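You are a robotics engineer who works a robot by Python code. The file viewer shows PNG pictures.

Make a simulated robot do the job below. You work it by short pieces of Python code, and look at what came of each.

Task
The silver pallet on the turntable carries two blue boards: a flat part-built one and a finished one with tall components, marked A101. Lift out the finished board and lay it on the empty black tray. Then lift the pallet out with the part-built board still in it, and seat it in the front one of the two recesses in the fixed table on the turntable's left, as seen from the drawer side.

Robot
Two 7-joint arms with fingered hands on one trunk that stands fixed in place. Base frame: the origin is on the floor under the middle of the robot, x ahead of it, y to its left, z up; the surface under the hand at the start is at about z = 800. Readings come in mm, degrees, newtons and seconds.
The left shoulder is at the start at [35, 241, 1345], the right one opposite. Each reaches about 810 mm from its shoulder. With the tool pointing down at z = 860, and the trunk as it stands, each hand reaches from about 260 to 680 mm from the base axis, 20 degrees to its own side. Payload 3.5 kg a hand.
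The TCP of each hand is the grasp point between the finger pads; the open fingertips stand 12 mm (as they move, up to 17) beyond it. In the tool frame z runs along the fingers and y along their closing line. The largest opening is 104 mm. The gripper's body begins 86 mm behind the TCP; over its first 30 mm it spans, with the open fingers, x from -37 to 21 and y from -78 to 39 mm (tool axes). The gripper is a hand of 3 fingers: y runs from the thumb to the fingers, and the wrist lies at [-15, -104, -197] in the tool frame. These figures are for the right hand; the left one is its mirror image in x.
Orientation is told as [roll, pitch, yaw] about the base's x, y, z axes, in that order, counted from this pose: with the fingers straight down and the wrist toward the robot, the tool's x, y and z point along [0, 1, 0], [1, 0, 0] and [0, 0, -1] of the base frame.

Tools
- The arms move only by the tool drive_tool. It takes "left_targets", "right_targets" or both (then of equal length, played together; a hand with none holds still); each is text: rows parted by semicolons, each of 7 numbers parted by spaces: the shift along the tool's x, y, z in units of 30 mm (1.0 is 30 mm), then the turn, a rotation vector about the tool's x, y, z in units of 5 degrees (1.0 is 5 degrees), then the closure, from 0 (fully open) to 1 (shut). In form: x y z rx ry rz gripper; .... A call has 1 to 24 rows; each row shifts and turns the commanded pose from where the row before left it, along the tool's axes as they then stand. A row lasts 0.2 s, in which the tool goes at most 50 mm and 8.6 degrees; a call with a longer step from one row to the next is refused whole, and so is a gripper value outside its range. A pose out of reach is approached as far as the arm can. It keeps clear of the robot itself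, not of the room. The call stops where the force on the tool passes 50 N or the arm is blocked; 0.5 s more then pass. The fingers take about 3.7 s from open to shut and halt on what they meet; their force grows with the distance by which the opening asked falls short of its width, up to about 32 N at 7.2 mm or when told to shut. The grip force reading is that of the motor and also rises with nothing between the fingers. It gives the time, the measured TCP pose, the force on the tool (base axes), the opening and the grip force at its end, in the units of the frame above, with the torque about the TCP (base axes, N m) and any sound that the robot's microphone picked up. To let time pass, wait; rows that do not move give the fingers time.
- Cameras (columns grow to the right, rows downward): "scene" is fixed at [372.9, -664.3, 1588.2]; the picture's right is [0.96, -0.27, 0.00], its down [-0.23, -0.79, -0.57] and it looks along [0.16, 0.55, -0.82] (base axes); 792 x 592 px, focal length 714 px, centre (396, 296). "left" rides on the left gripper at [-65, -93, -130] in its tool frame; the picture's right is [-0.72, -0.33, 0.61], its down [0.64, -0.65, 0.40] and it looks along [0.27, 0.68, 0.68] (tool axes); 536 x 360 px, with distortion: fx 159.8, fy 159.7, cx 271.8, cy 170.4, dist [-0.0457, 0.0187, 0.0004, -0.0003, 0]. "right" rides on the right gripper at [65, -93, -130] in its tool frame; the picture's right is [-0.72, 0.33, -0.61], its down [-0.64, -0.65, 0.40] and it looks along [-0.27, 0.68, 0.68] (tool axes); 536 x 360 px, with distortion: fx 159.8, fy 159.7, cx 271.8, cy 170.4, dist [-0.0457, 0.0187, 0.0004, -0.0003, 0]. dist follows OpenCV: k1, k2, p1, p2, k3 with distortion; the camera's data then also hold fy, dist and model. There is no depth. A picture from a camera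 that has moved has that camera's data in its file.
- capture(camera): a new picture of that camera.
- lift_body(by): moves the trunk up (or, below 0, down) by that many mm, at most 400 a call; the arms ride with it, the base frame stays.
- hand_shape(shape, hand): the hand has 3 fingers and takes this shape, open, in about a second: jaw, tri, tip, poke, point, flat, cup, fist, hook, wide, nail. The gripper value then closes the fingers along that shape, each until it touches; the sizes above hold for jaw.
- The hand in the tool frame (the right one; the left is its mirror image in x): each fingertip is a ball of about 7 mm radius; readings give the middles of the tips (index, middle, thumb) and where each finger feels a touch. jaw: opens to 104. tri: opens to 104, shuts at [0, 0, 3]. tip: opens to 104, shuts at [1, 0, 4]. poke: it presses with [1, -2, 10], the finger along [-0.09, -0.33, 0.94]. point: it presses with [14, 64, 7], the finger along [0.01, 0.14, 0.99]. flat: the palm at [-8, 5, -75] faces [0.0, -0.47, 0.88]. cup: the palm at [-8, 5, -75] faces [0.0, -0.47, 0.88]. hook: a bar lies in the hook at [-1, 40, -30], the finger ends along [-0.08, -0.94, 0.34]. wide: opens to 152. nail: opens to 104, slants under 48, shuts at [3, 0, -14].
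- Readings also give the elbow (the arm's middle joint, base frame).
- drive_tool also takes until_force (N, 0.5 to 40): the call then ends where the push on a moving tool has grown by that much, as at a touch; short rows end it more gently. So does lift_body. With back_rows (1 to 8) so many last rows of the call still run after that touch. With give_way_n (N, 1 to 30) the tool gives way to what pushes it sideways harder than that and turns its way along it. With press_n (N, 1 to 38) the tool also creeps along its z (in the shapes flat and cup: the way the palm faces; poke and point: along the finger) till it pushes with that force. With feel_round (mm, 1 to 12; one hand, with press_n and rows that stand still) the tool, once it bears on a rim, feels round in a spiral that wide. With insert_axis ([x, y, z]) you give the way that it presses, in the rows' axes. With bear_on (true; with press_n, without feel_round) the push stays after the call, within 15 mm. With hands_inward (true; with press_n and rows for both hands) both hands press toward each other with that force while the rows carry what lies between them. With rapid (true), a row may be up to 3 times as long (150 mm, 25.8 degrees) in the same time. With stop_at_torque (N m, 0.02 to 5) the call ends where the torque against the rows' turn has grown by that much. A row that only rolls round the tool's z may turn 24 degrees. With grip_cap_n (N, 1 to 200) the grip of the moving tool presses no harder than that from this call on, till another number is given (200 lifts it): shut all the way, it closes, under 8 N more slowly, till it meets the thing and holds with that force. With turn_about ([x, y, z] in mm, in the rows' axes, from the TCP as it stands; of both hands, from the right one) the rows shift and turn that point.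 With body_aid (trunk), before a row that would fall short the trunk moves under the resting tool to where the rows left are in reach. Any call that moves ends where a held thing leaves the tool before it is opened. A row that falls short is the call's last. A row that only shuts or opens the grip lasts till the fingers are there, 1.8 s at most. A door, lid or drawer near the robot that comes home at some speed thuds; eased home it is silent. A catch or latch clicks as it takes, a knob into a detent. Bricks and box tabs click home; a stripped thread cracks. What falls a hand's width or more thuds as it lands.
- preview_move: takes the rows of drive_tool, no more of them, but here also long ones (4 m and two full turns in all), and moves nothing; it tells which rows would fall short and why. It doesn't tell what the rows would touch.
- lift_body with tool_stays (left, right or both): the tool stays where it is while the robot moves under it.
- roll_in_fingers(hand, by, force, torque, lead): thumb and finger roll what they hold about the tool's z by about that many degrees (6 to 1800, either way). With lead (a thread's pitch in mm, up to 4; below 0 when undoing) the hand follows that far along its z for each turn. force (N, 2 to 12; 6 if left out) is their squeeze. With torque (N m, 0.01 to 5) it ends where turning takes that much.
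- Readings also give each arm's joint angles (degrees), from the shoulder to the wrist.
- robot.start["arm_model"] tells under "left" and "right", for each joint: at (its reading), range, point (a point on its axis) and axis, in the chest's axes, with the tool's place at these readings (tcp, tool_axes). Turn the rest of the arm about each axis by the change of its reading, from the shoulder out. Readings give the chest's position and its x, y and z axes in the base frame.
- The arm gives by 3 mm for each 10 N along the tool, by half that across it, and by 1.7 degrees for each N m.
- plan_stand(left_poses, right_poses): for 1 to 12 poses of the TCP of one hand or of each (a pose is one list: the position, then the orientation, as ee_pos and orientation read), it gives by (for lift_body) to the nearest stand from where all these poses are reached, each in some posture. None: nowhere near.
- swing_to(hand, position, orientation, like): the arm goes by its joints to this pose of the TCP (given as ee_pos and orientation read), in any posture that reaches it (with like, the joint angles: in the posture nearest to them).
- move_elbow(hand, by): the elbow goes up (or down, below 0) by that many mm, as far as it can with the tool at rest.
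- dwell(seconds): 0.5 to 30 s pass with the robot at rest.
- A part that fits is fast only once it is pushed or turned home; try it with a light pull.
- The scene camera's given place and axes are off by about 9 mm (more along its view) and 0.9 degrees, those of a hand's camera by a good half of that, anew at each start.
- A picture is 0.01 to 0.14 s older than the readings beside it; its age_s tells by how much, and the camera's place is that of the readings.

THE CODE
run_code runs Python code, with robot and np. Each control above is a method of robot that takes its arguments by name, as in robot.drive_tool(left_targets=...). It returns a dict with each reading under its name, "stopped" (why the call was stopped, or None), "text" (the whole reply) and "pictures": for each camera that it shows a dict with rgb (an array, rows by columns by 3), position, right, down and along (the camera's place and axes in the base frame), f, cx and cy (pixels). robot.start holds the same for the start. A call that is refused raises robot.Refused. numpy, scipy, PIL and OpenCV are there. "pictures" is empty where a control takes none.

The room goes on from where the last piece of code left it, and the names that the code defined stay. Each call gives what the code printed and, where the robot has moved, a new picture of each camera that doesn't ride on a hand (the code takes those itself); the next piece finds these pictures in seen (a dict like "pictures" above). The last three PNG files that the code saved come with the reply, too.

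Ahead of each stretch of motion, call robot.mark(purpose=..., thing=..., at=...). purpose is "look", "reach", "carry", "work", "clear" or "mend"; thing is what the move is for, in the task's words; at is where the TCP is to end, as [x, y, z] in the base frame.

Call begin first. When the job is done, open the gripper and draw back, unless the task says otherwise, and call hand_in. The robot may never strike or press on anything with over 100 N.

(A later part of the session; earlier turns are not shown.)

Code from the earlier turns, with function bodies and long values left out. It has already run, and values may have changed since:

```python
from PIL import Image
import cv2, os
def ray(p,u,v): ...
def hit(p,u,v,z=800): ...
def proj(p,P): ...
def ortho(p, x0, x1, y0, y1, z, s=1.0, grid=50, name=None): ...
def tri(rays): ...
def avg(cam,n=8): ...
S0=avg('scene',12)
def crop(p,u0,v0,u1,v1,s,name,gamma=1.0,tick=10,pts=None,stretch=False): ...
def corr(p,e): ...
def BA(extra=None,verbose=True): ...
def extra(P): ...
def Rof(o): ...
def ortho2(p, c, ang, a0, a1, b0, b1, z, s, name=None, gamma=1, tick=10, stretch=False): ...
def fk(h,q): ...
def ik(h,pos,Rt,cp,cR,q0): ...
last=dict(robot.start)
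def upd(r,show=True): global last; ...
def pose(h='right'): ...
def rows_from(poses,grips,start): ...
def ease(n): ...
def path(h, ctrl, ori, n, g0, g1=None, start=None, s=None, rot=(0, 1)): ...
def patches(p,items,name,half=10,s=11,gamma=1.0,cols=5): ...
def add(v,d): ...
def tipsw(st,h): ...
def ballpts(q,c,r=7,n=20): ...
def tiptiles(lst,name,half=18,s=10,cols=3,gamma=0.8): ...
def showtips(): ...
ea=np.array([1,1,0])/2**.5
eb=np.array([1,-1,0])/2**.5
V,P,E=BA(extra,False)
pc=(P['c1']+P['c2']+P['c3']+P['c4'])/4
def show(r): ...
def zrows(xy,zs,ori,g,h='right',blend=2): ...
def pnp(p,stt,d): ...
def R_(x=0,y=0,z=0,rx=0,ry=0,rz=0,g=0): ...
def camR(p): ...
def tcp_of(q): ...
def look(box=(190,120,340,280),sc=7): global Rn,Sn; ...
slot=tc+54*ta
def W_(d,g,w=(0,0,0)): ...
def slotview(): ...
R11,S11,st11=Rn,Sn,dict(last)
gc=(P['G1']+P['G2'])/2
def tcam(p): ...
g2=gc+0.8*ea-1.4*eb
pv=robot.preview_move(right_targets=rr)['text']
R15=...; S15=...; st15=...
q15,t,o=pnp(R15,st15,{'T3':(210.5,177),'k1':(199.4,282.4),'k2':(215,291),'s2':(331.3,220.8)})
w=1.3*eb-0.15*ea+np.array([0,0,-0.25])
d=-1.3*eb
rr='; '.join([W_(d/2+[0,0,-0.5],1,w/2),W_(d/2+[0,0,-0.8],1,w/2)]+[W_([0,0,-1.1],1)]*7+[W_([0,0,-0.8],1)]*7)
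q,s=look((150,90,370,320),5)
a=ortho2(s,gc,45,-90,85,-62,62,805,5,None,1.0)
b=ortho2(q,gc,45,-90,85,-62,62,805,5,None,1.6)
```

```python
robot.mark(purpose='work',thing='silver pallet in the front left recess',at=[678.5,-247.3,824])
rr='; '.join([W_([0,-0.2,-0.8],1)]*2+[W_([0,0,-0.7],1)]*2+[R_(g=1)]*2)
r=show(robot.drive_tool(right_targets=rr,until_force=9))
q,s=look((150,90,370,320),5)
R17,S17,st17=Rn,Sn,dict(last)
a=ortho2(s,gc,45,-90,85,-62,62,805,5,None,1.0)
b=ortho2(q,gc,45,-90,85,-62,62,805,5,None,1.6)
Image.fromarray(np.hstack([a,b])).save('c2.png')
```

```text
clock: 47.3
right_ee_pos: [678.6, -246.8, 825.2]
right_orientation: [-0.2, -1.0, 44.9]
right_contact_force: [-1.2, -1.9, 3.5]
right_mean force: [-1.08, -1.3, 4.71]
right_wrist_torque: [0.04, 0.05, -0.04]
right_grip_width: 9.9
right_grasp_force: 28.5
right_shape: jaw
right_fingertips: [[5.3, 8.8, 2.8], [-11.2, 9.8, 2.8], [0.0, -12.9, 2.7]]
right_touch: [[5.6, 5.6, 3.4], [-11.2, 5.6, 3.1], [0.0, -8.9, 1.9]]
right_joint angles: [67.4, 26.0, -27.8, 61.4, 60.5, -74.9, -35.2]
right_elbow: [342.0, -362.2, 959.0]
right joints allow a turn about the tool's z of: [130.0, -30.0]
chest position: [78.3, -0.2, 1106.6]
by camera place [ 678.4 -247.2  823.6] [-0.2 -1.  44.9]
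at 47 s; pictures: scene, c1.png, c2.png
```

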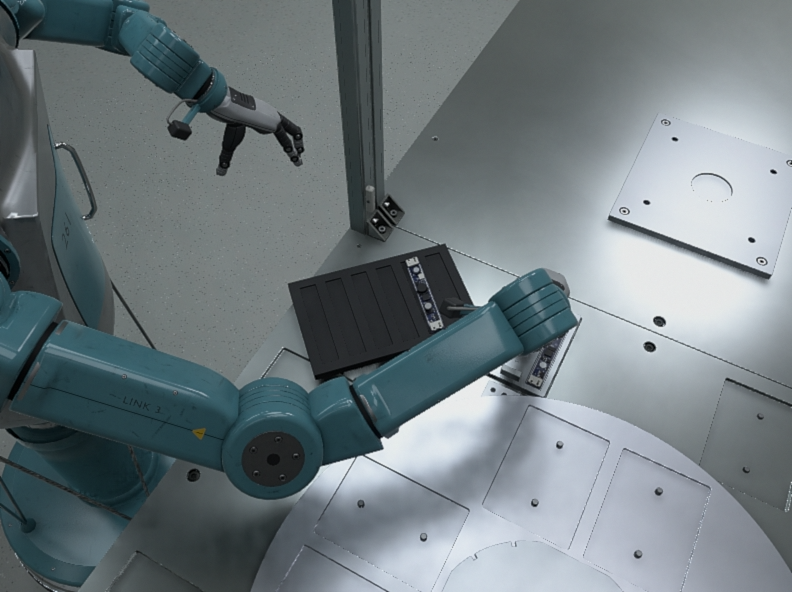

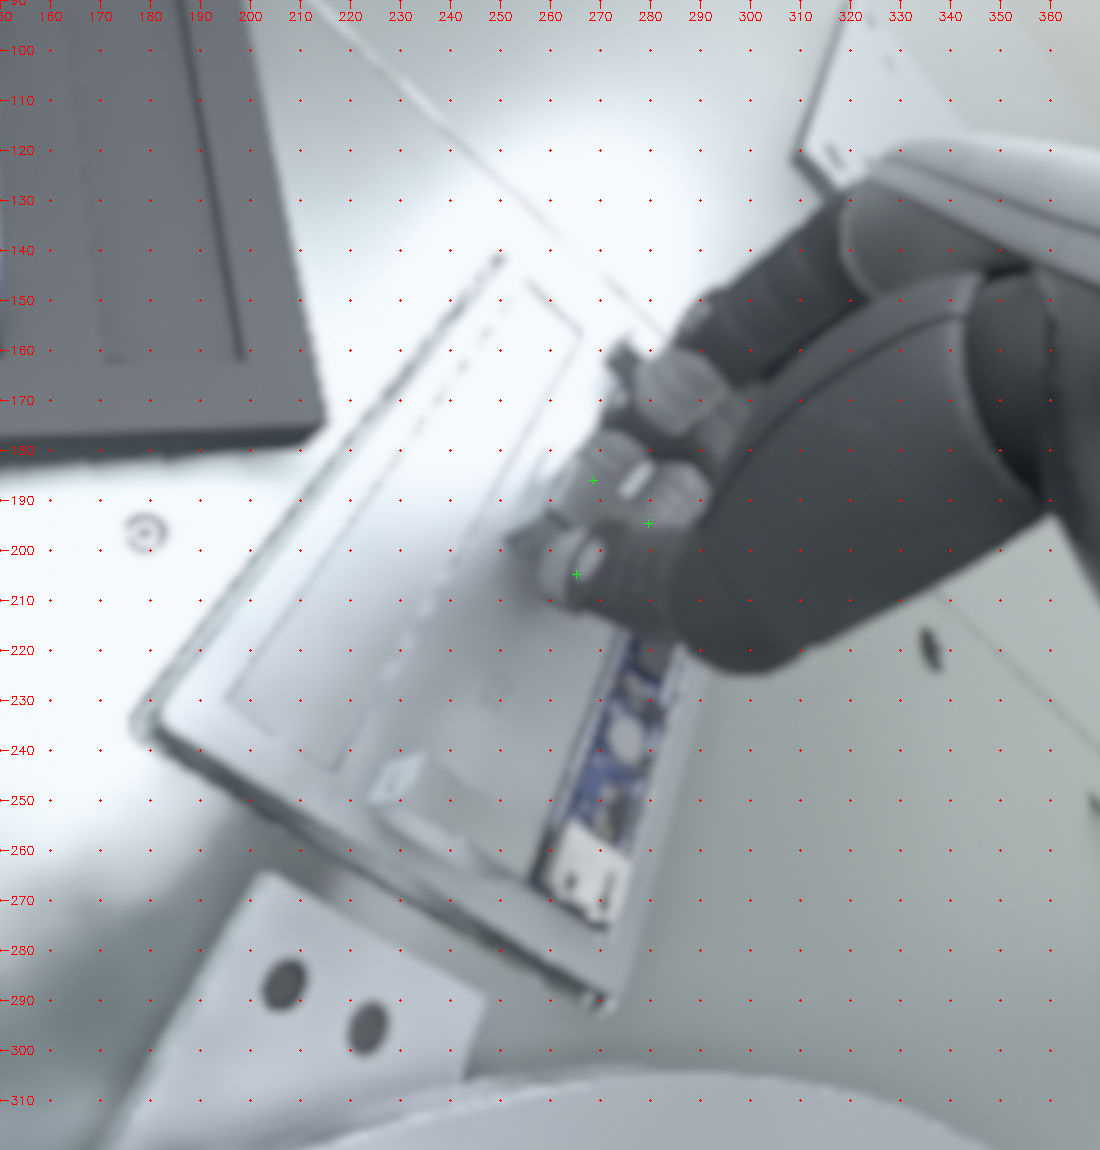

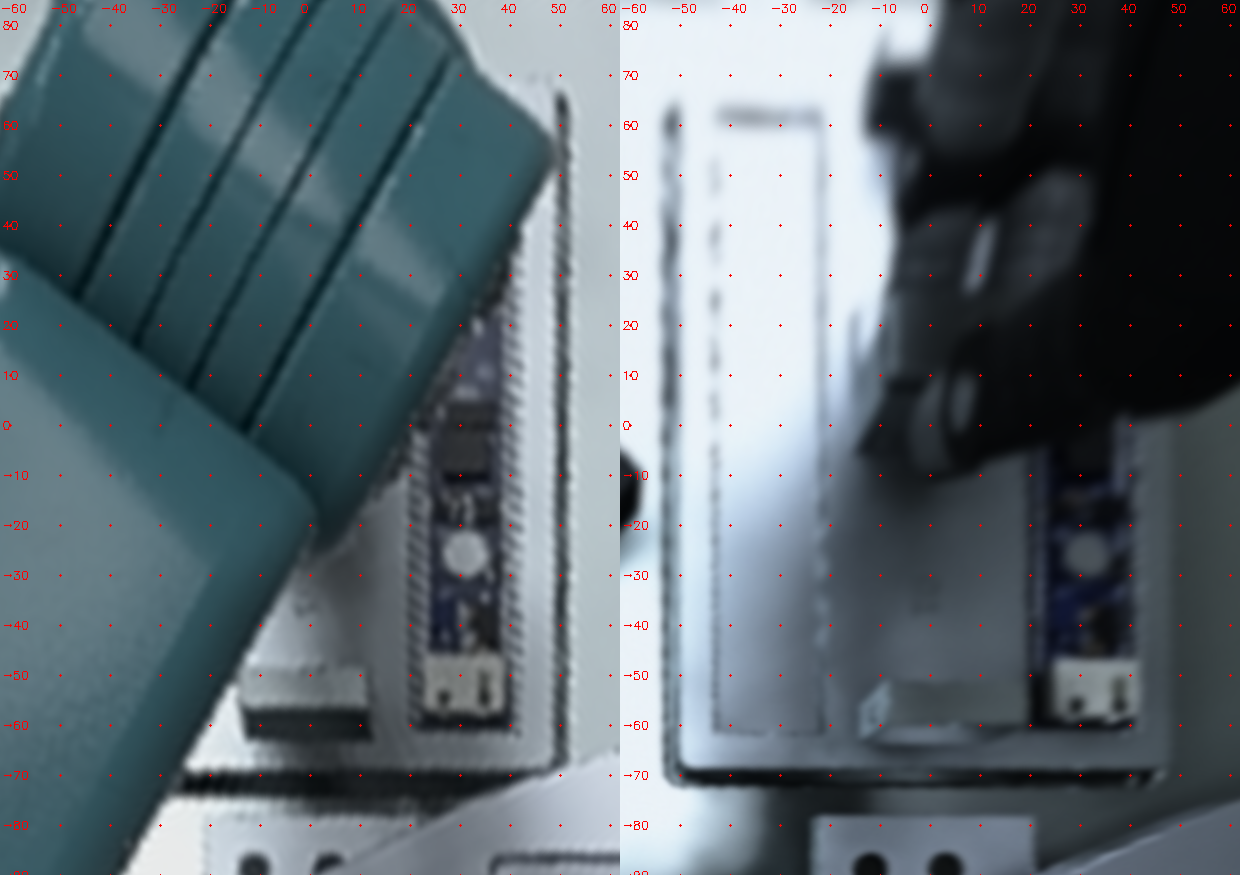

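```python
q17,t,o=pnp(R17,st17,{'T3':(215.7,174.2),'k1':(206.9,286.9),'k2':(223.4,295.5),'s2':(336.3,219.8)})
print(tcp_of(q17))
X=gc-52.0*ea+30.8*eb;X[2]=805
print('connector top',tri([ray(q17,267.2,264.6),ray(s,*proj(s,X))]),'on turntable',P['c4'])
def prof(p,c,z,a0,a1,b0,b1):
    A,B=np.meshgrid(np.arange(a0,a1,0.5),np.arange(b0,b1,0.5),indexing='ij')
    X=np.array([c[0],c[1],z])+A[...,None]*ea+B[...,None]*eb;uv=proj(p,X).astype(np.float32)
    v=cv2.remap(p['rgbf'].mean(2).astype(np.float32),uv[...,0],uv[...,1],cv2.INTER_LINEAR).mean(1)
    d=X.mean((0,1))-p['position'];print('tan',round(d@ea/-d[2],3),[(float(a),int(x)) for a,x in zip(A[:,0],v)])
prof(corr(S15,E[0]),gc,817,-80,-66,20,40)
prof(V['S'],gc,799,64,74,-30,30)
prof(s,pc,823,64,74,-30,30)
```

```text
pnp tcp [ 679.4 -247.9  825.1] [-0.32 -0.89 44.91] read [678.6, -246.8, 825.2] [-0.2, -1.0, 44.9] rms 0.09
(array([ 679.1661181 , -248.31373041,  823.53026083]), array([-0.30839725, -0.84861842, 44.88938082]))
connector top (array([ 662.99954752, -310.27358331,  808.85091952]), [0.2, 0.2]) on turntable [ 608.33305259 -489.15952886  833.60831891]
tan 0.558 [(-80.0, 27), (-79.5, 20), (-79.0, 13), (-78.5, 8), (-78.0, 6), (-77.5, 8), (-77.0, 15), (-76.5, 24), (-76.0, 34), (-75.5, 43), (-75.0, 48), (-74.5, 50), (-74.0, 51), (-73.5, 50), (-73.0, 50), (-72.5, 49), (-72.0, 48), (-71.5, 48), (-71.0, 47), (-70.5, 48), (-70.0, 53), (-69.5, 63), (-69.0, 77), (-68.5, 93), (-68.0, 106), (-67.5, 114), (-67.0, 117), (-66.5, 117)]
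tan 0.721 [(64.0, 174), (64.5, 174), (65.0, 175), (65.5, 173), (66.0, 165), (66.5, 150), (67.0, 127), (67.5, 101), (68.0, 76), (68.5, 58), (69.0, 48), (69.5, 51), (70.0, 66), (70.5, 89), (71.0, 118), (71.5, 147), (72.0, 171), (72.5, 187), (73.0, 195), (73.5, 196)]
tan 0.532 [(64.0, 188), (64.5, 187), (65.0, 187), (65.5, 188), (66.0, 189), (66.5, 188), (67.0, 184), (67.5, 171), (68.0, 149), (68.5, 124), (69.0, 110), (69.5, 113), (70.0, 133), (70.5, 163), (71.0, 190), (71.5, 205), (72.0, 211), (72.5, 211), (73.0, 209), (73.5, 208)]
at 47 s; pictures: none, as the robot has not moved
```

```python
robot.mark(purpose='clear',thing='silver pallet',at=[535,-385,955])
p0,Rt=pose()
rr='; '.join([R_(z=-1.5,g=0.87),R_(g=0.68)])+'; '+path('right',[[p0[0],p0[1],915],[640,-290,955],[535,-385,957]],[0,0,10],12,0.68,0.0,start=(p0+[0,0,-1],Rt),rot=(0.2,1))
pv=robot.preview_move(right_targets=rr)['text'];print(pv)
if pv.startswith('every'):
    r=show(robot.drive_tool(right_targets=rr))
    Sn=avg('scene',10);s=corr(Sn,E[0])
    a=ortho2(s,gc,45,-90,85,-62,62,805,5,None,1.2)
    b=ortho2(s,slot,90.85,-90,85,-60,70,812.4,5,None,0.5)
    Image.fromarray(np.hstack([a,b])).save('c1.png')
    dd=np.abs(Sn['rgbf']-S0['rgbf']).mean(2);Image.fromarray(np.clip(dd*4,0,255).astype(np.uint8)).save('c2.png')
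```

```text
every row is in reach
right fingertips at the last pose, as now bent (base frame): [[542.0, -377.0, 951.0], [546.0, -394.0, 951.0], [521.0, -387.0, 952.0]]
clock: 51.3
right_ee_pos: [534.1, -385.1, 954.2]
right_orientation: [0.3, 0.1, 9.9]
right_contact_force: [0.1, 0.5, 0.1]
right_wrist_torque: [-0.03, 0.02, 0.0]
right_grip_width: 96.8
right_grasp_force: 0.1
right_shape: jaw
right_fingertips: [[6.1, 57.4, 3.2], [-10.2, 59.0, 4.3], [0.1, -59.0, 2.2]]
right_joint angles: [49.1, 57.3, -7.0, 109.4, 62.7, -92.5, 12.5]
right_elbow: [221.0, -494.8, 983.8]
right joints allow a turn about the tool's z of: [170.0, -160.0]
chest position: [78.8, -0.2, 1106.5]
at 52 s; pictures: scene, c1.png, c2.png
```

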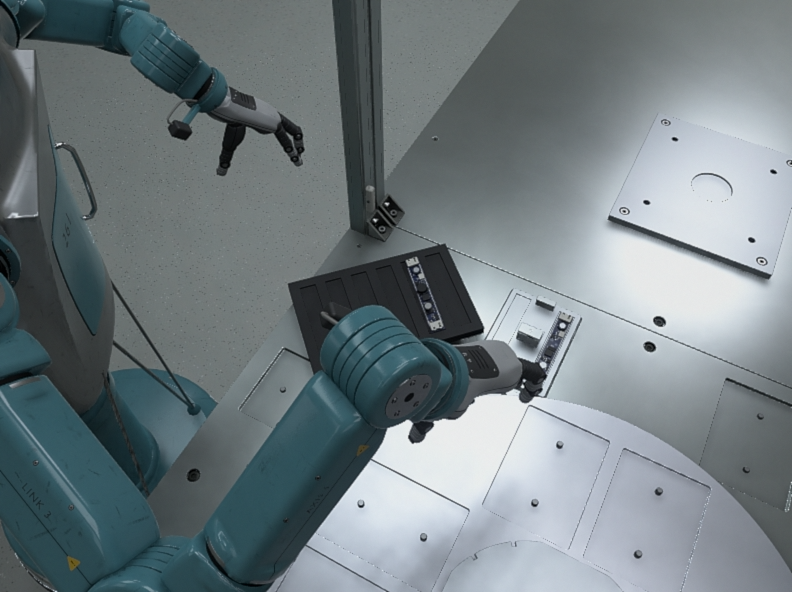

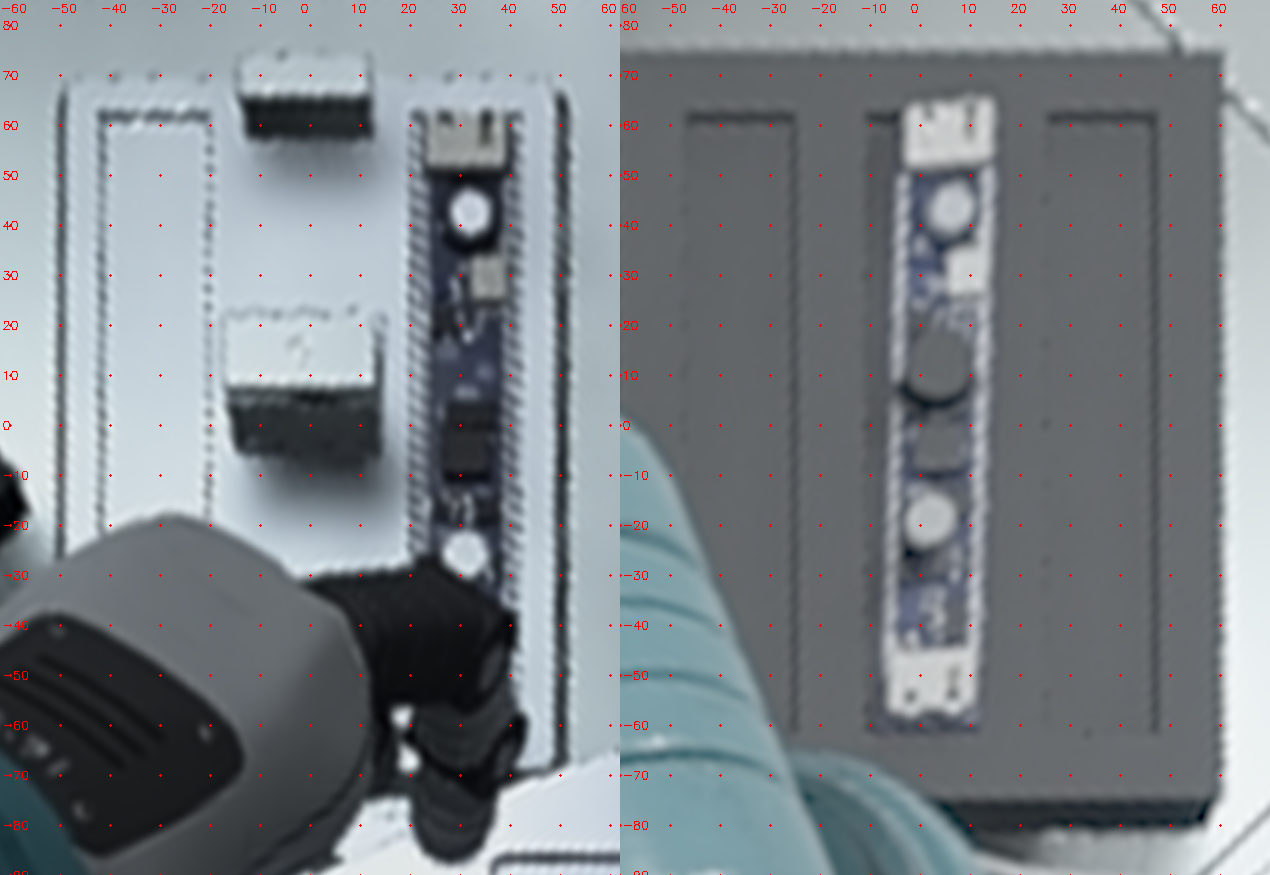

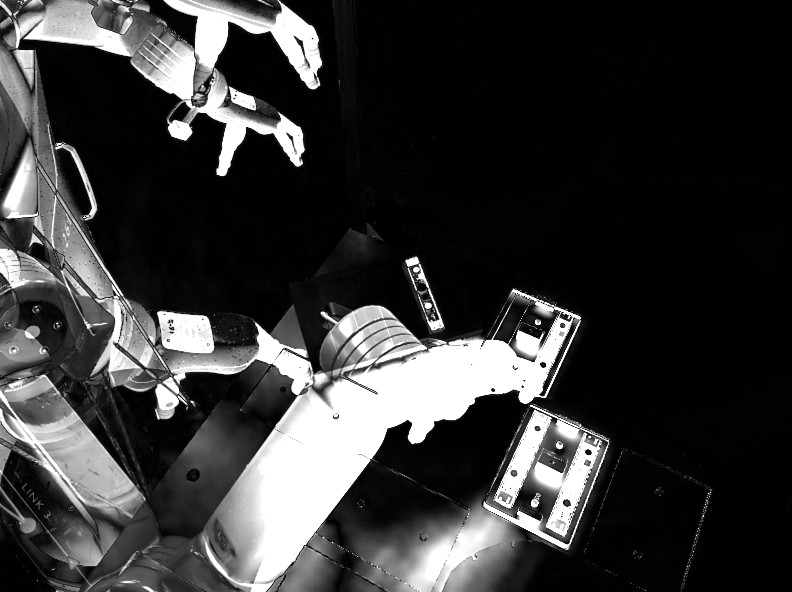

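```python
Rn=avg('right',8);q=corr(Rn,E[2]);crop(Rn,40,40,280,220,4.5,'c1.png',0.9,tick=20)
tb=np.array([np.cos(np.radians(90.85)),np.sin(np.radians(90.85)),0]);tr=np.array([tb[1],-tb[0],0])
q11,_,_=pnp(R11,st11,{'T1':(21,117.3),'T2':(242,142.6),'G2':(277.7,256.3),'k1':(266.7,288.1),'k2':(274.3,292.6),'s2':(336.3,239.8)})
for uv,(a,b) in [((216.3,148.3),(58.6,5.8)),((228.6,218),(-51.3,2))]:
    print(tri([ray(q11,*uv),ray(s,*proj(s,slot+a*tb+b*tr))]))
```

```text
pnp tcp [ 579.1 -194.7  903.7] [ 0.27 -0.23 45.28] read [578.1, -194.4, 903.7] [0.2, 0.1, 45.2] rms 0.17099999999999999
(array([570.44989823, -92.51017215, 819.29304496]), [0.1, 0.1])
(array([ 568.33444052, -201.42016596,  819.00738807]), [0.0, 0.0])
at 54 s; pictures: c1.png
```

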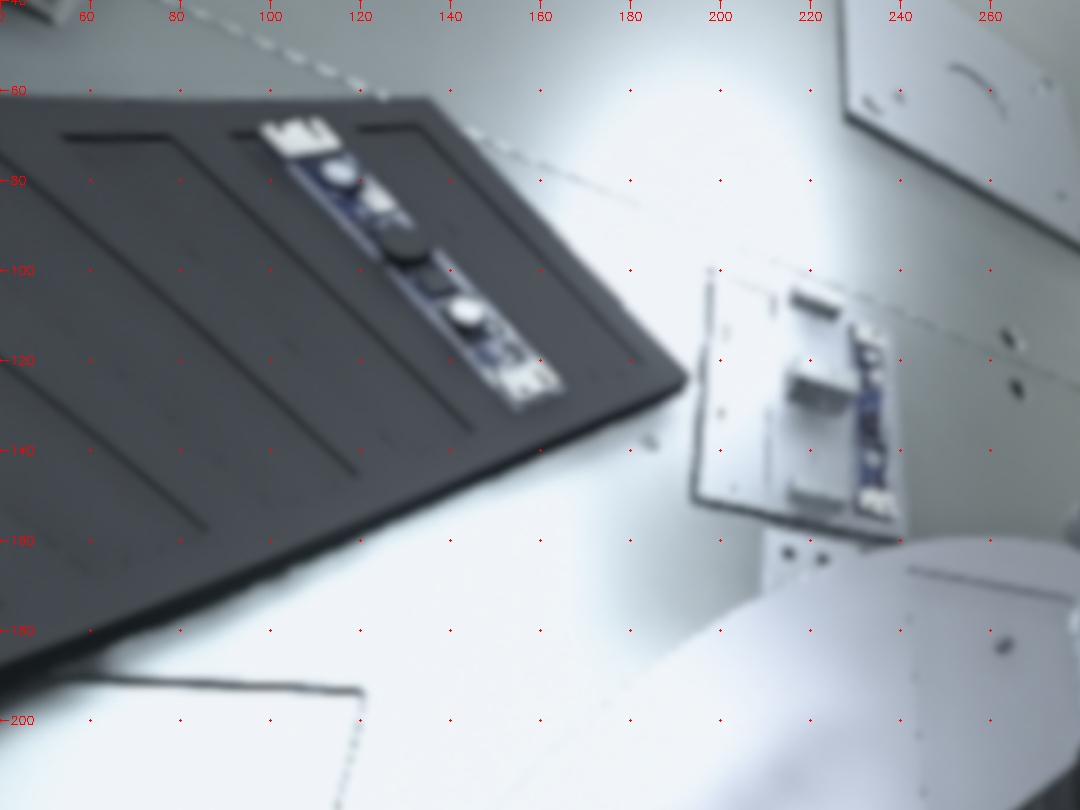

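Request:
hand_in()

```text
Handed in.
```

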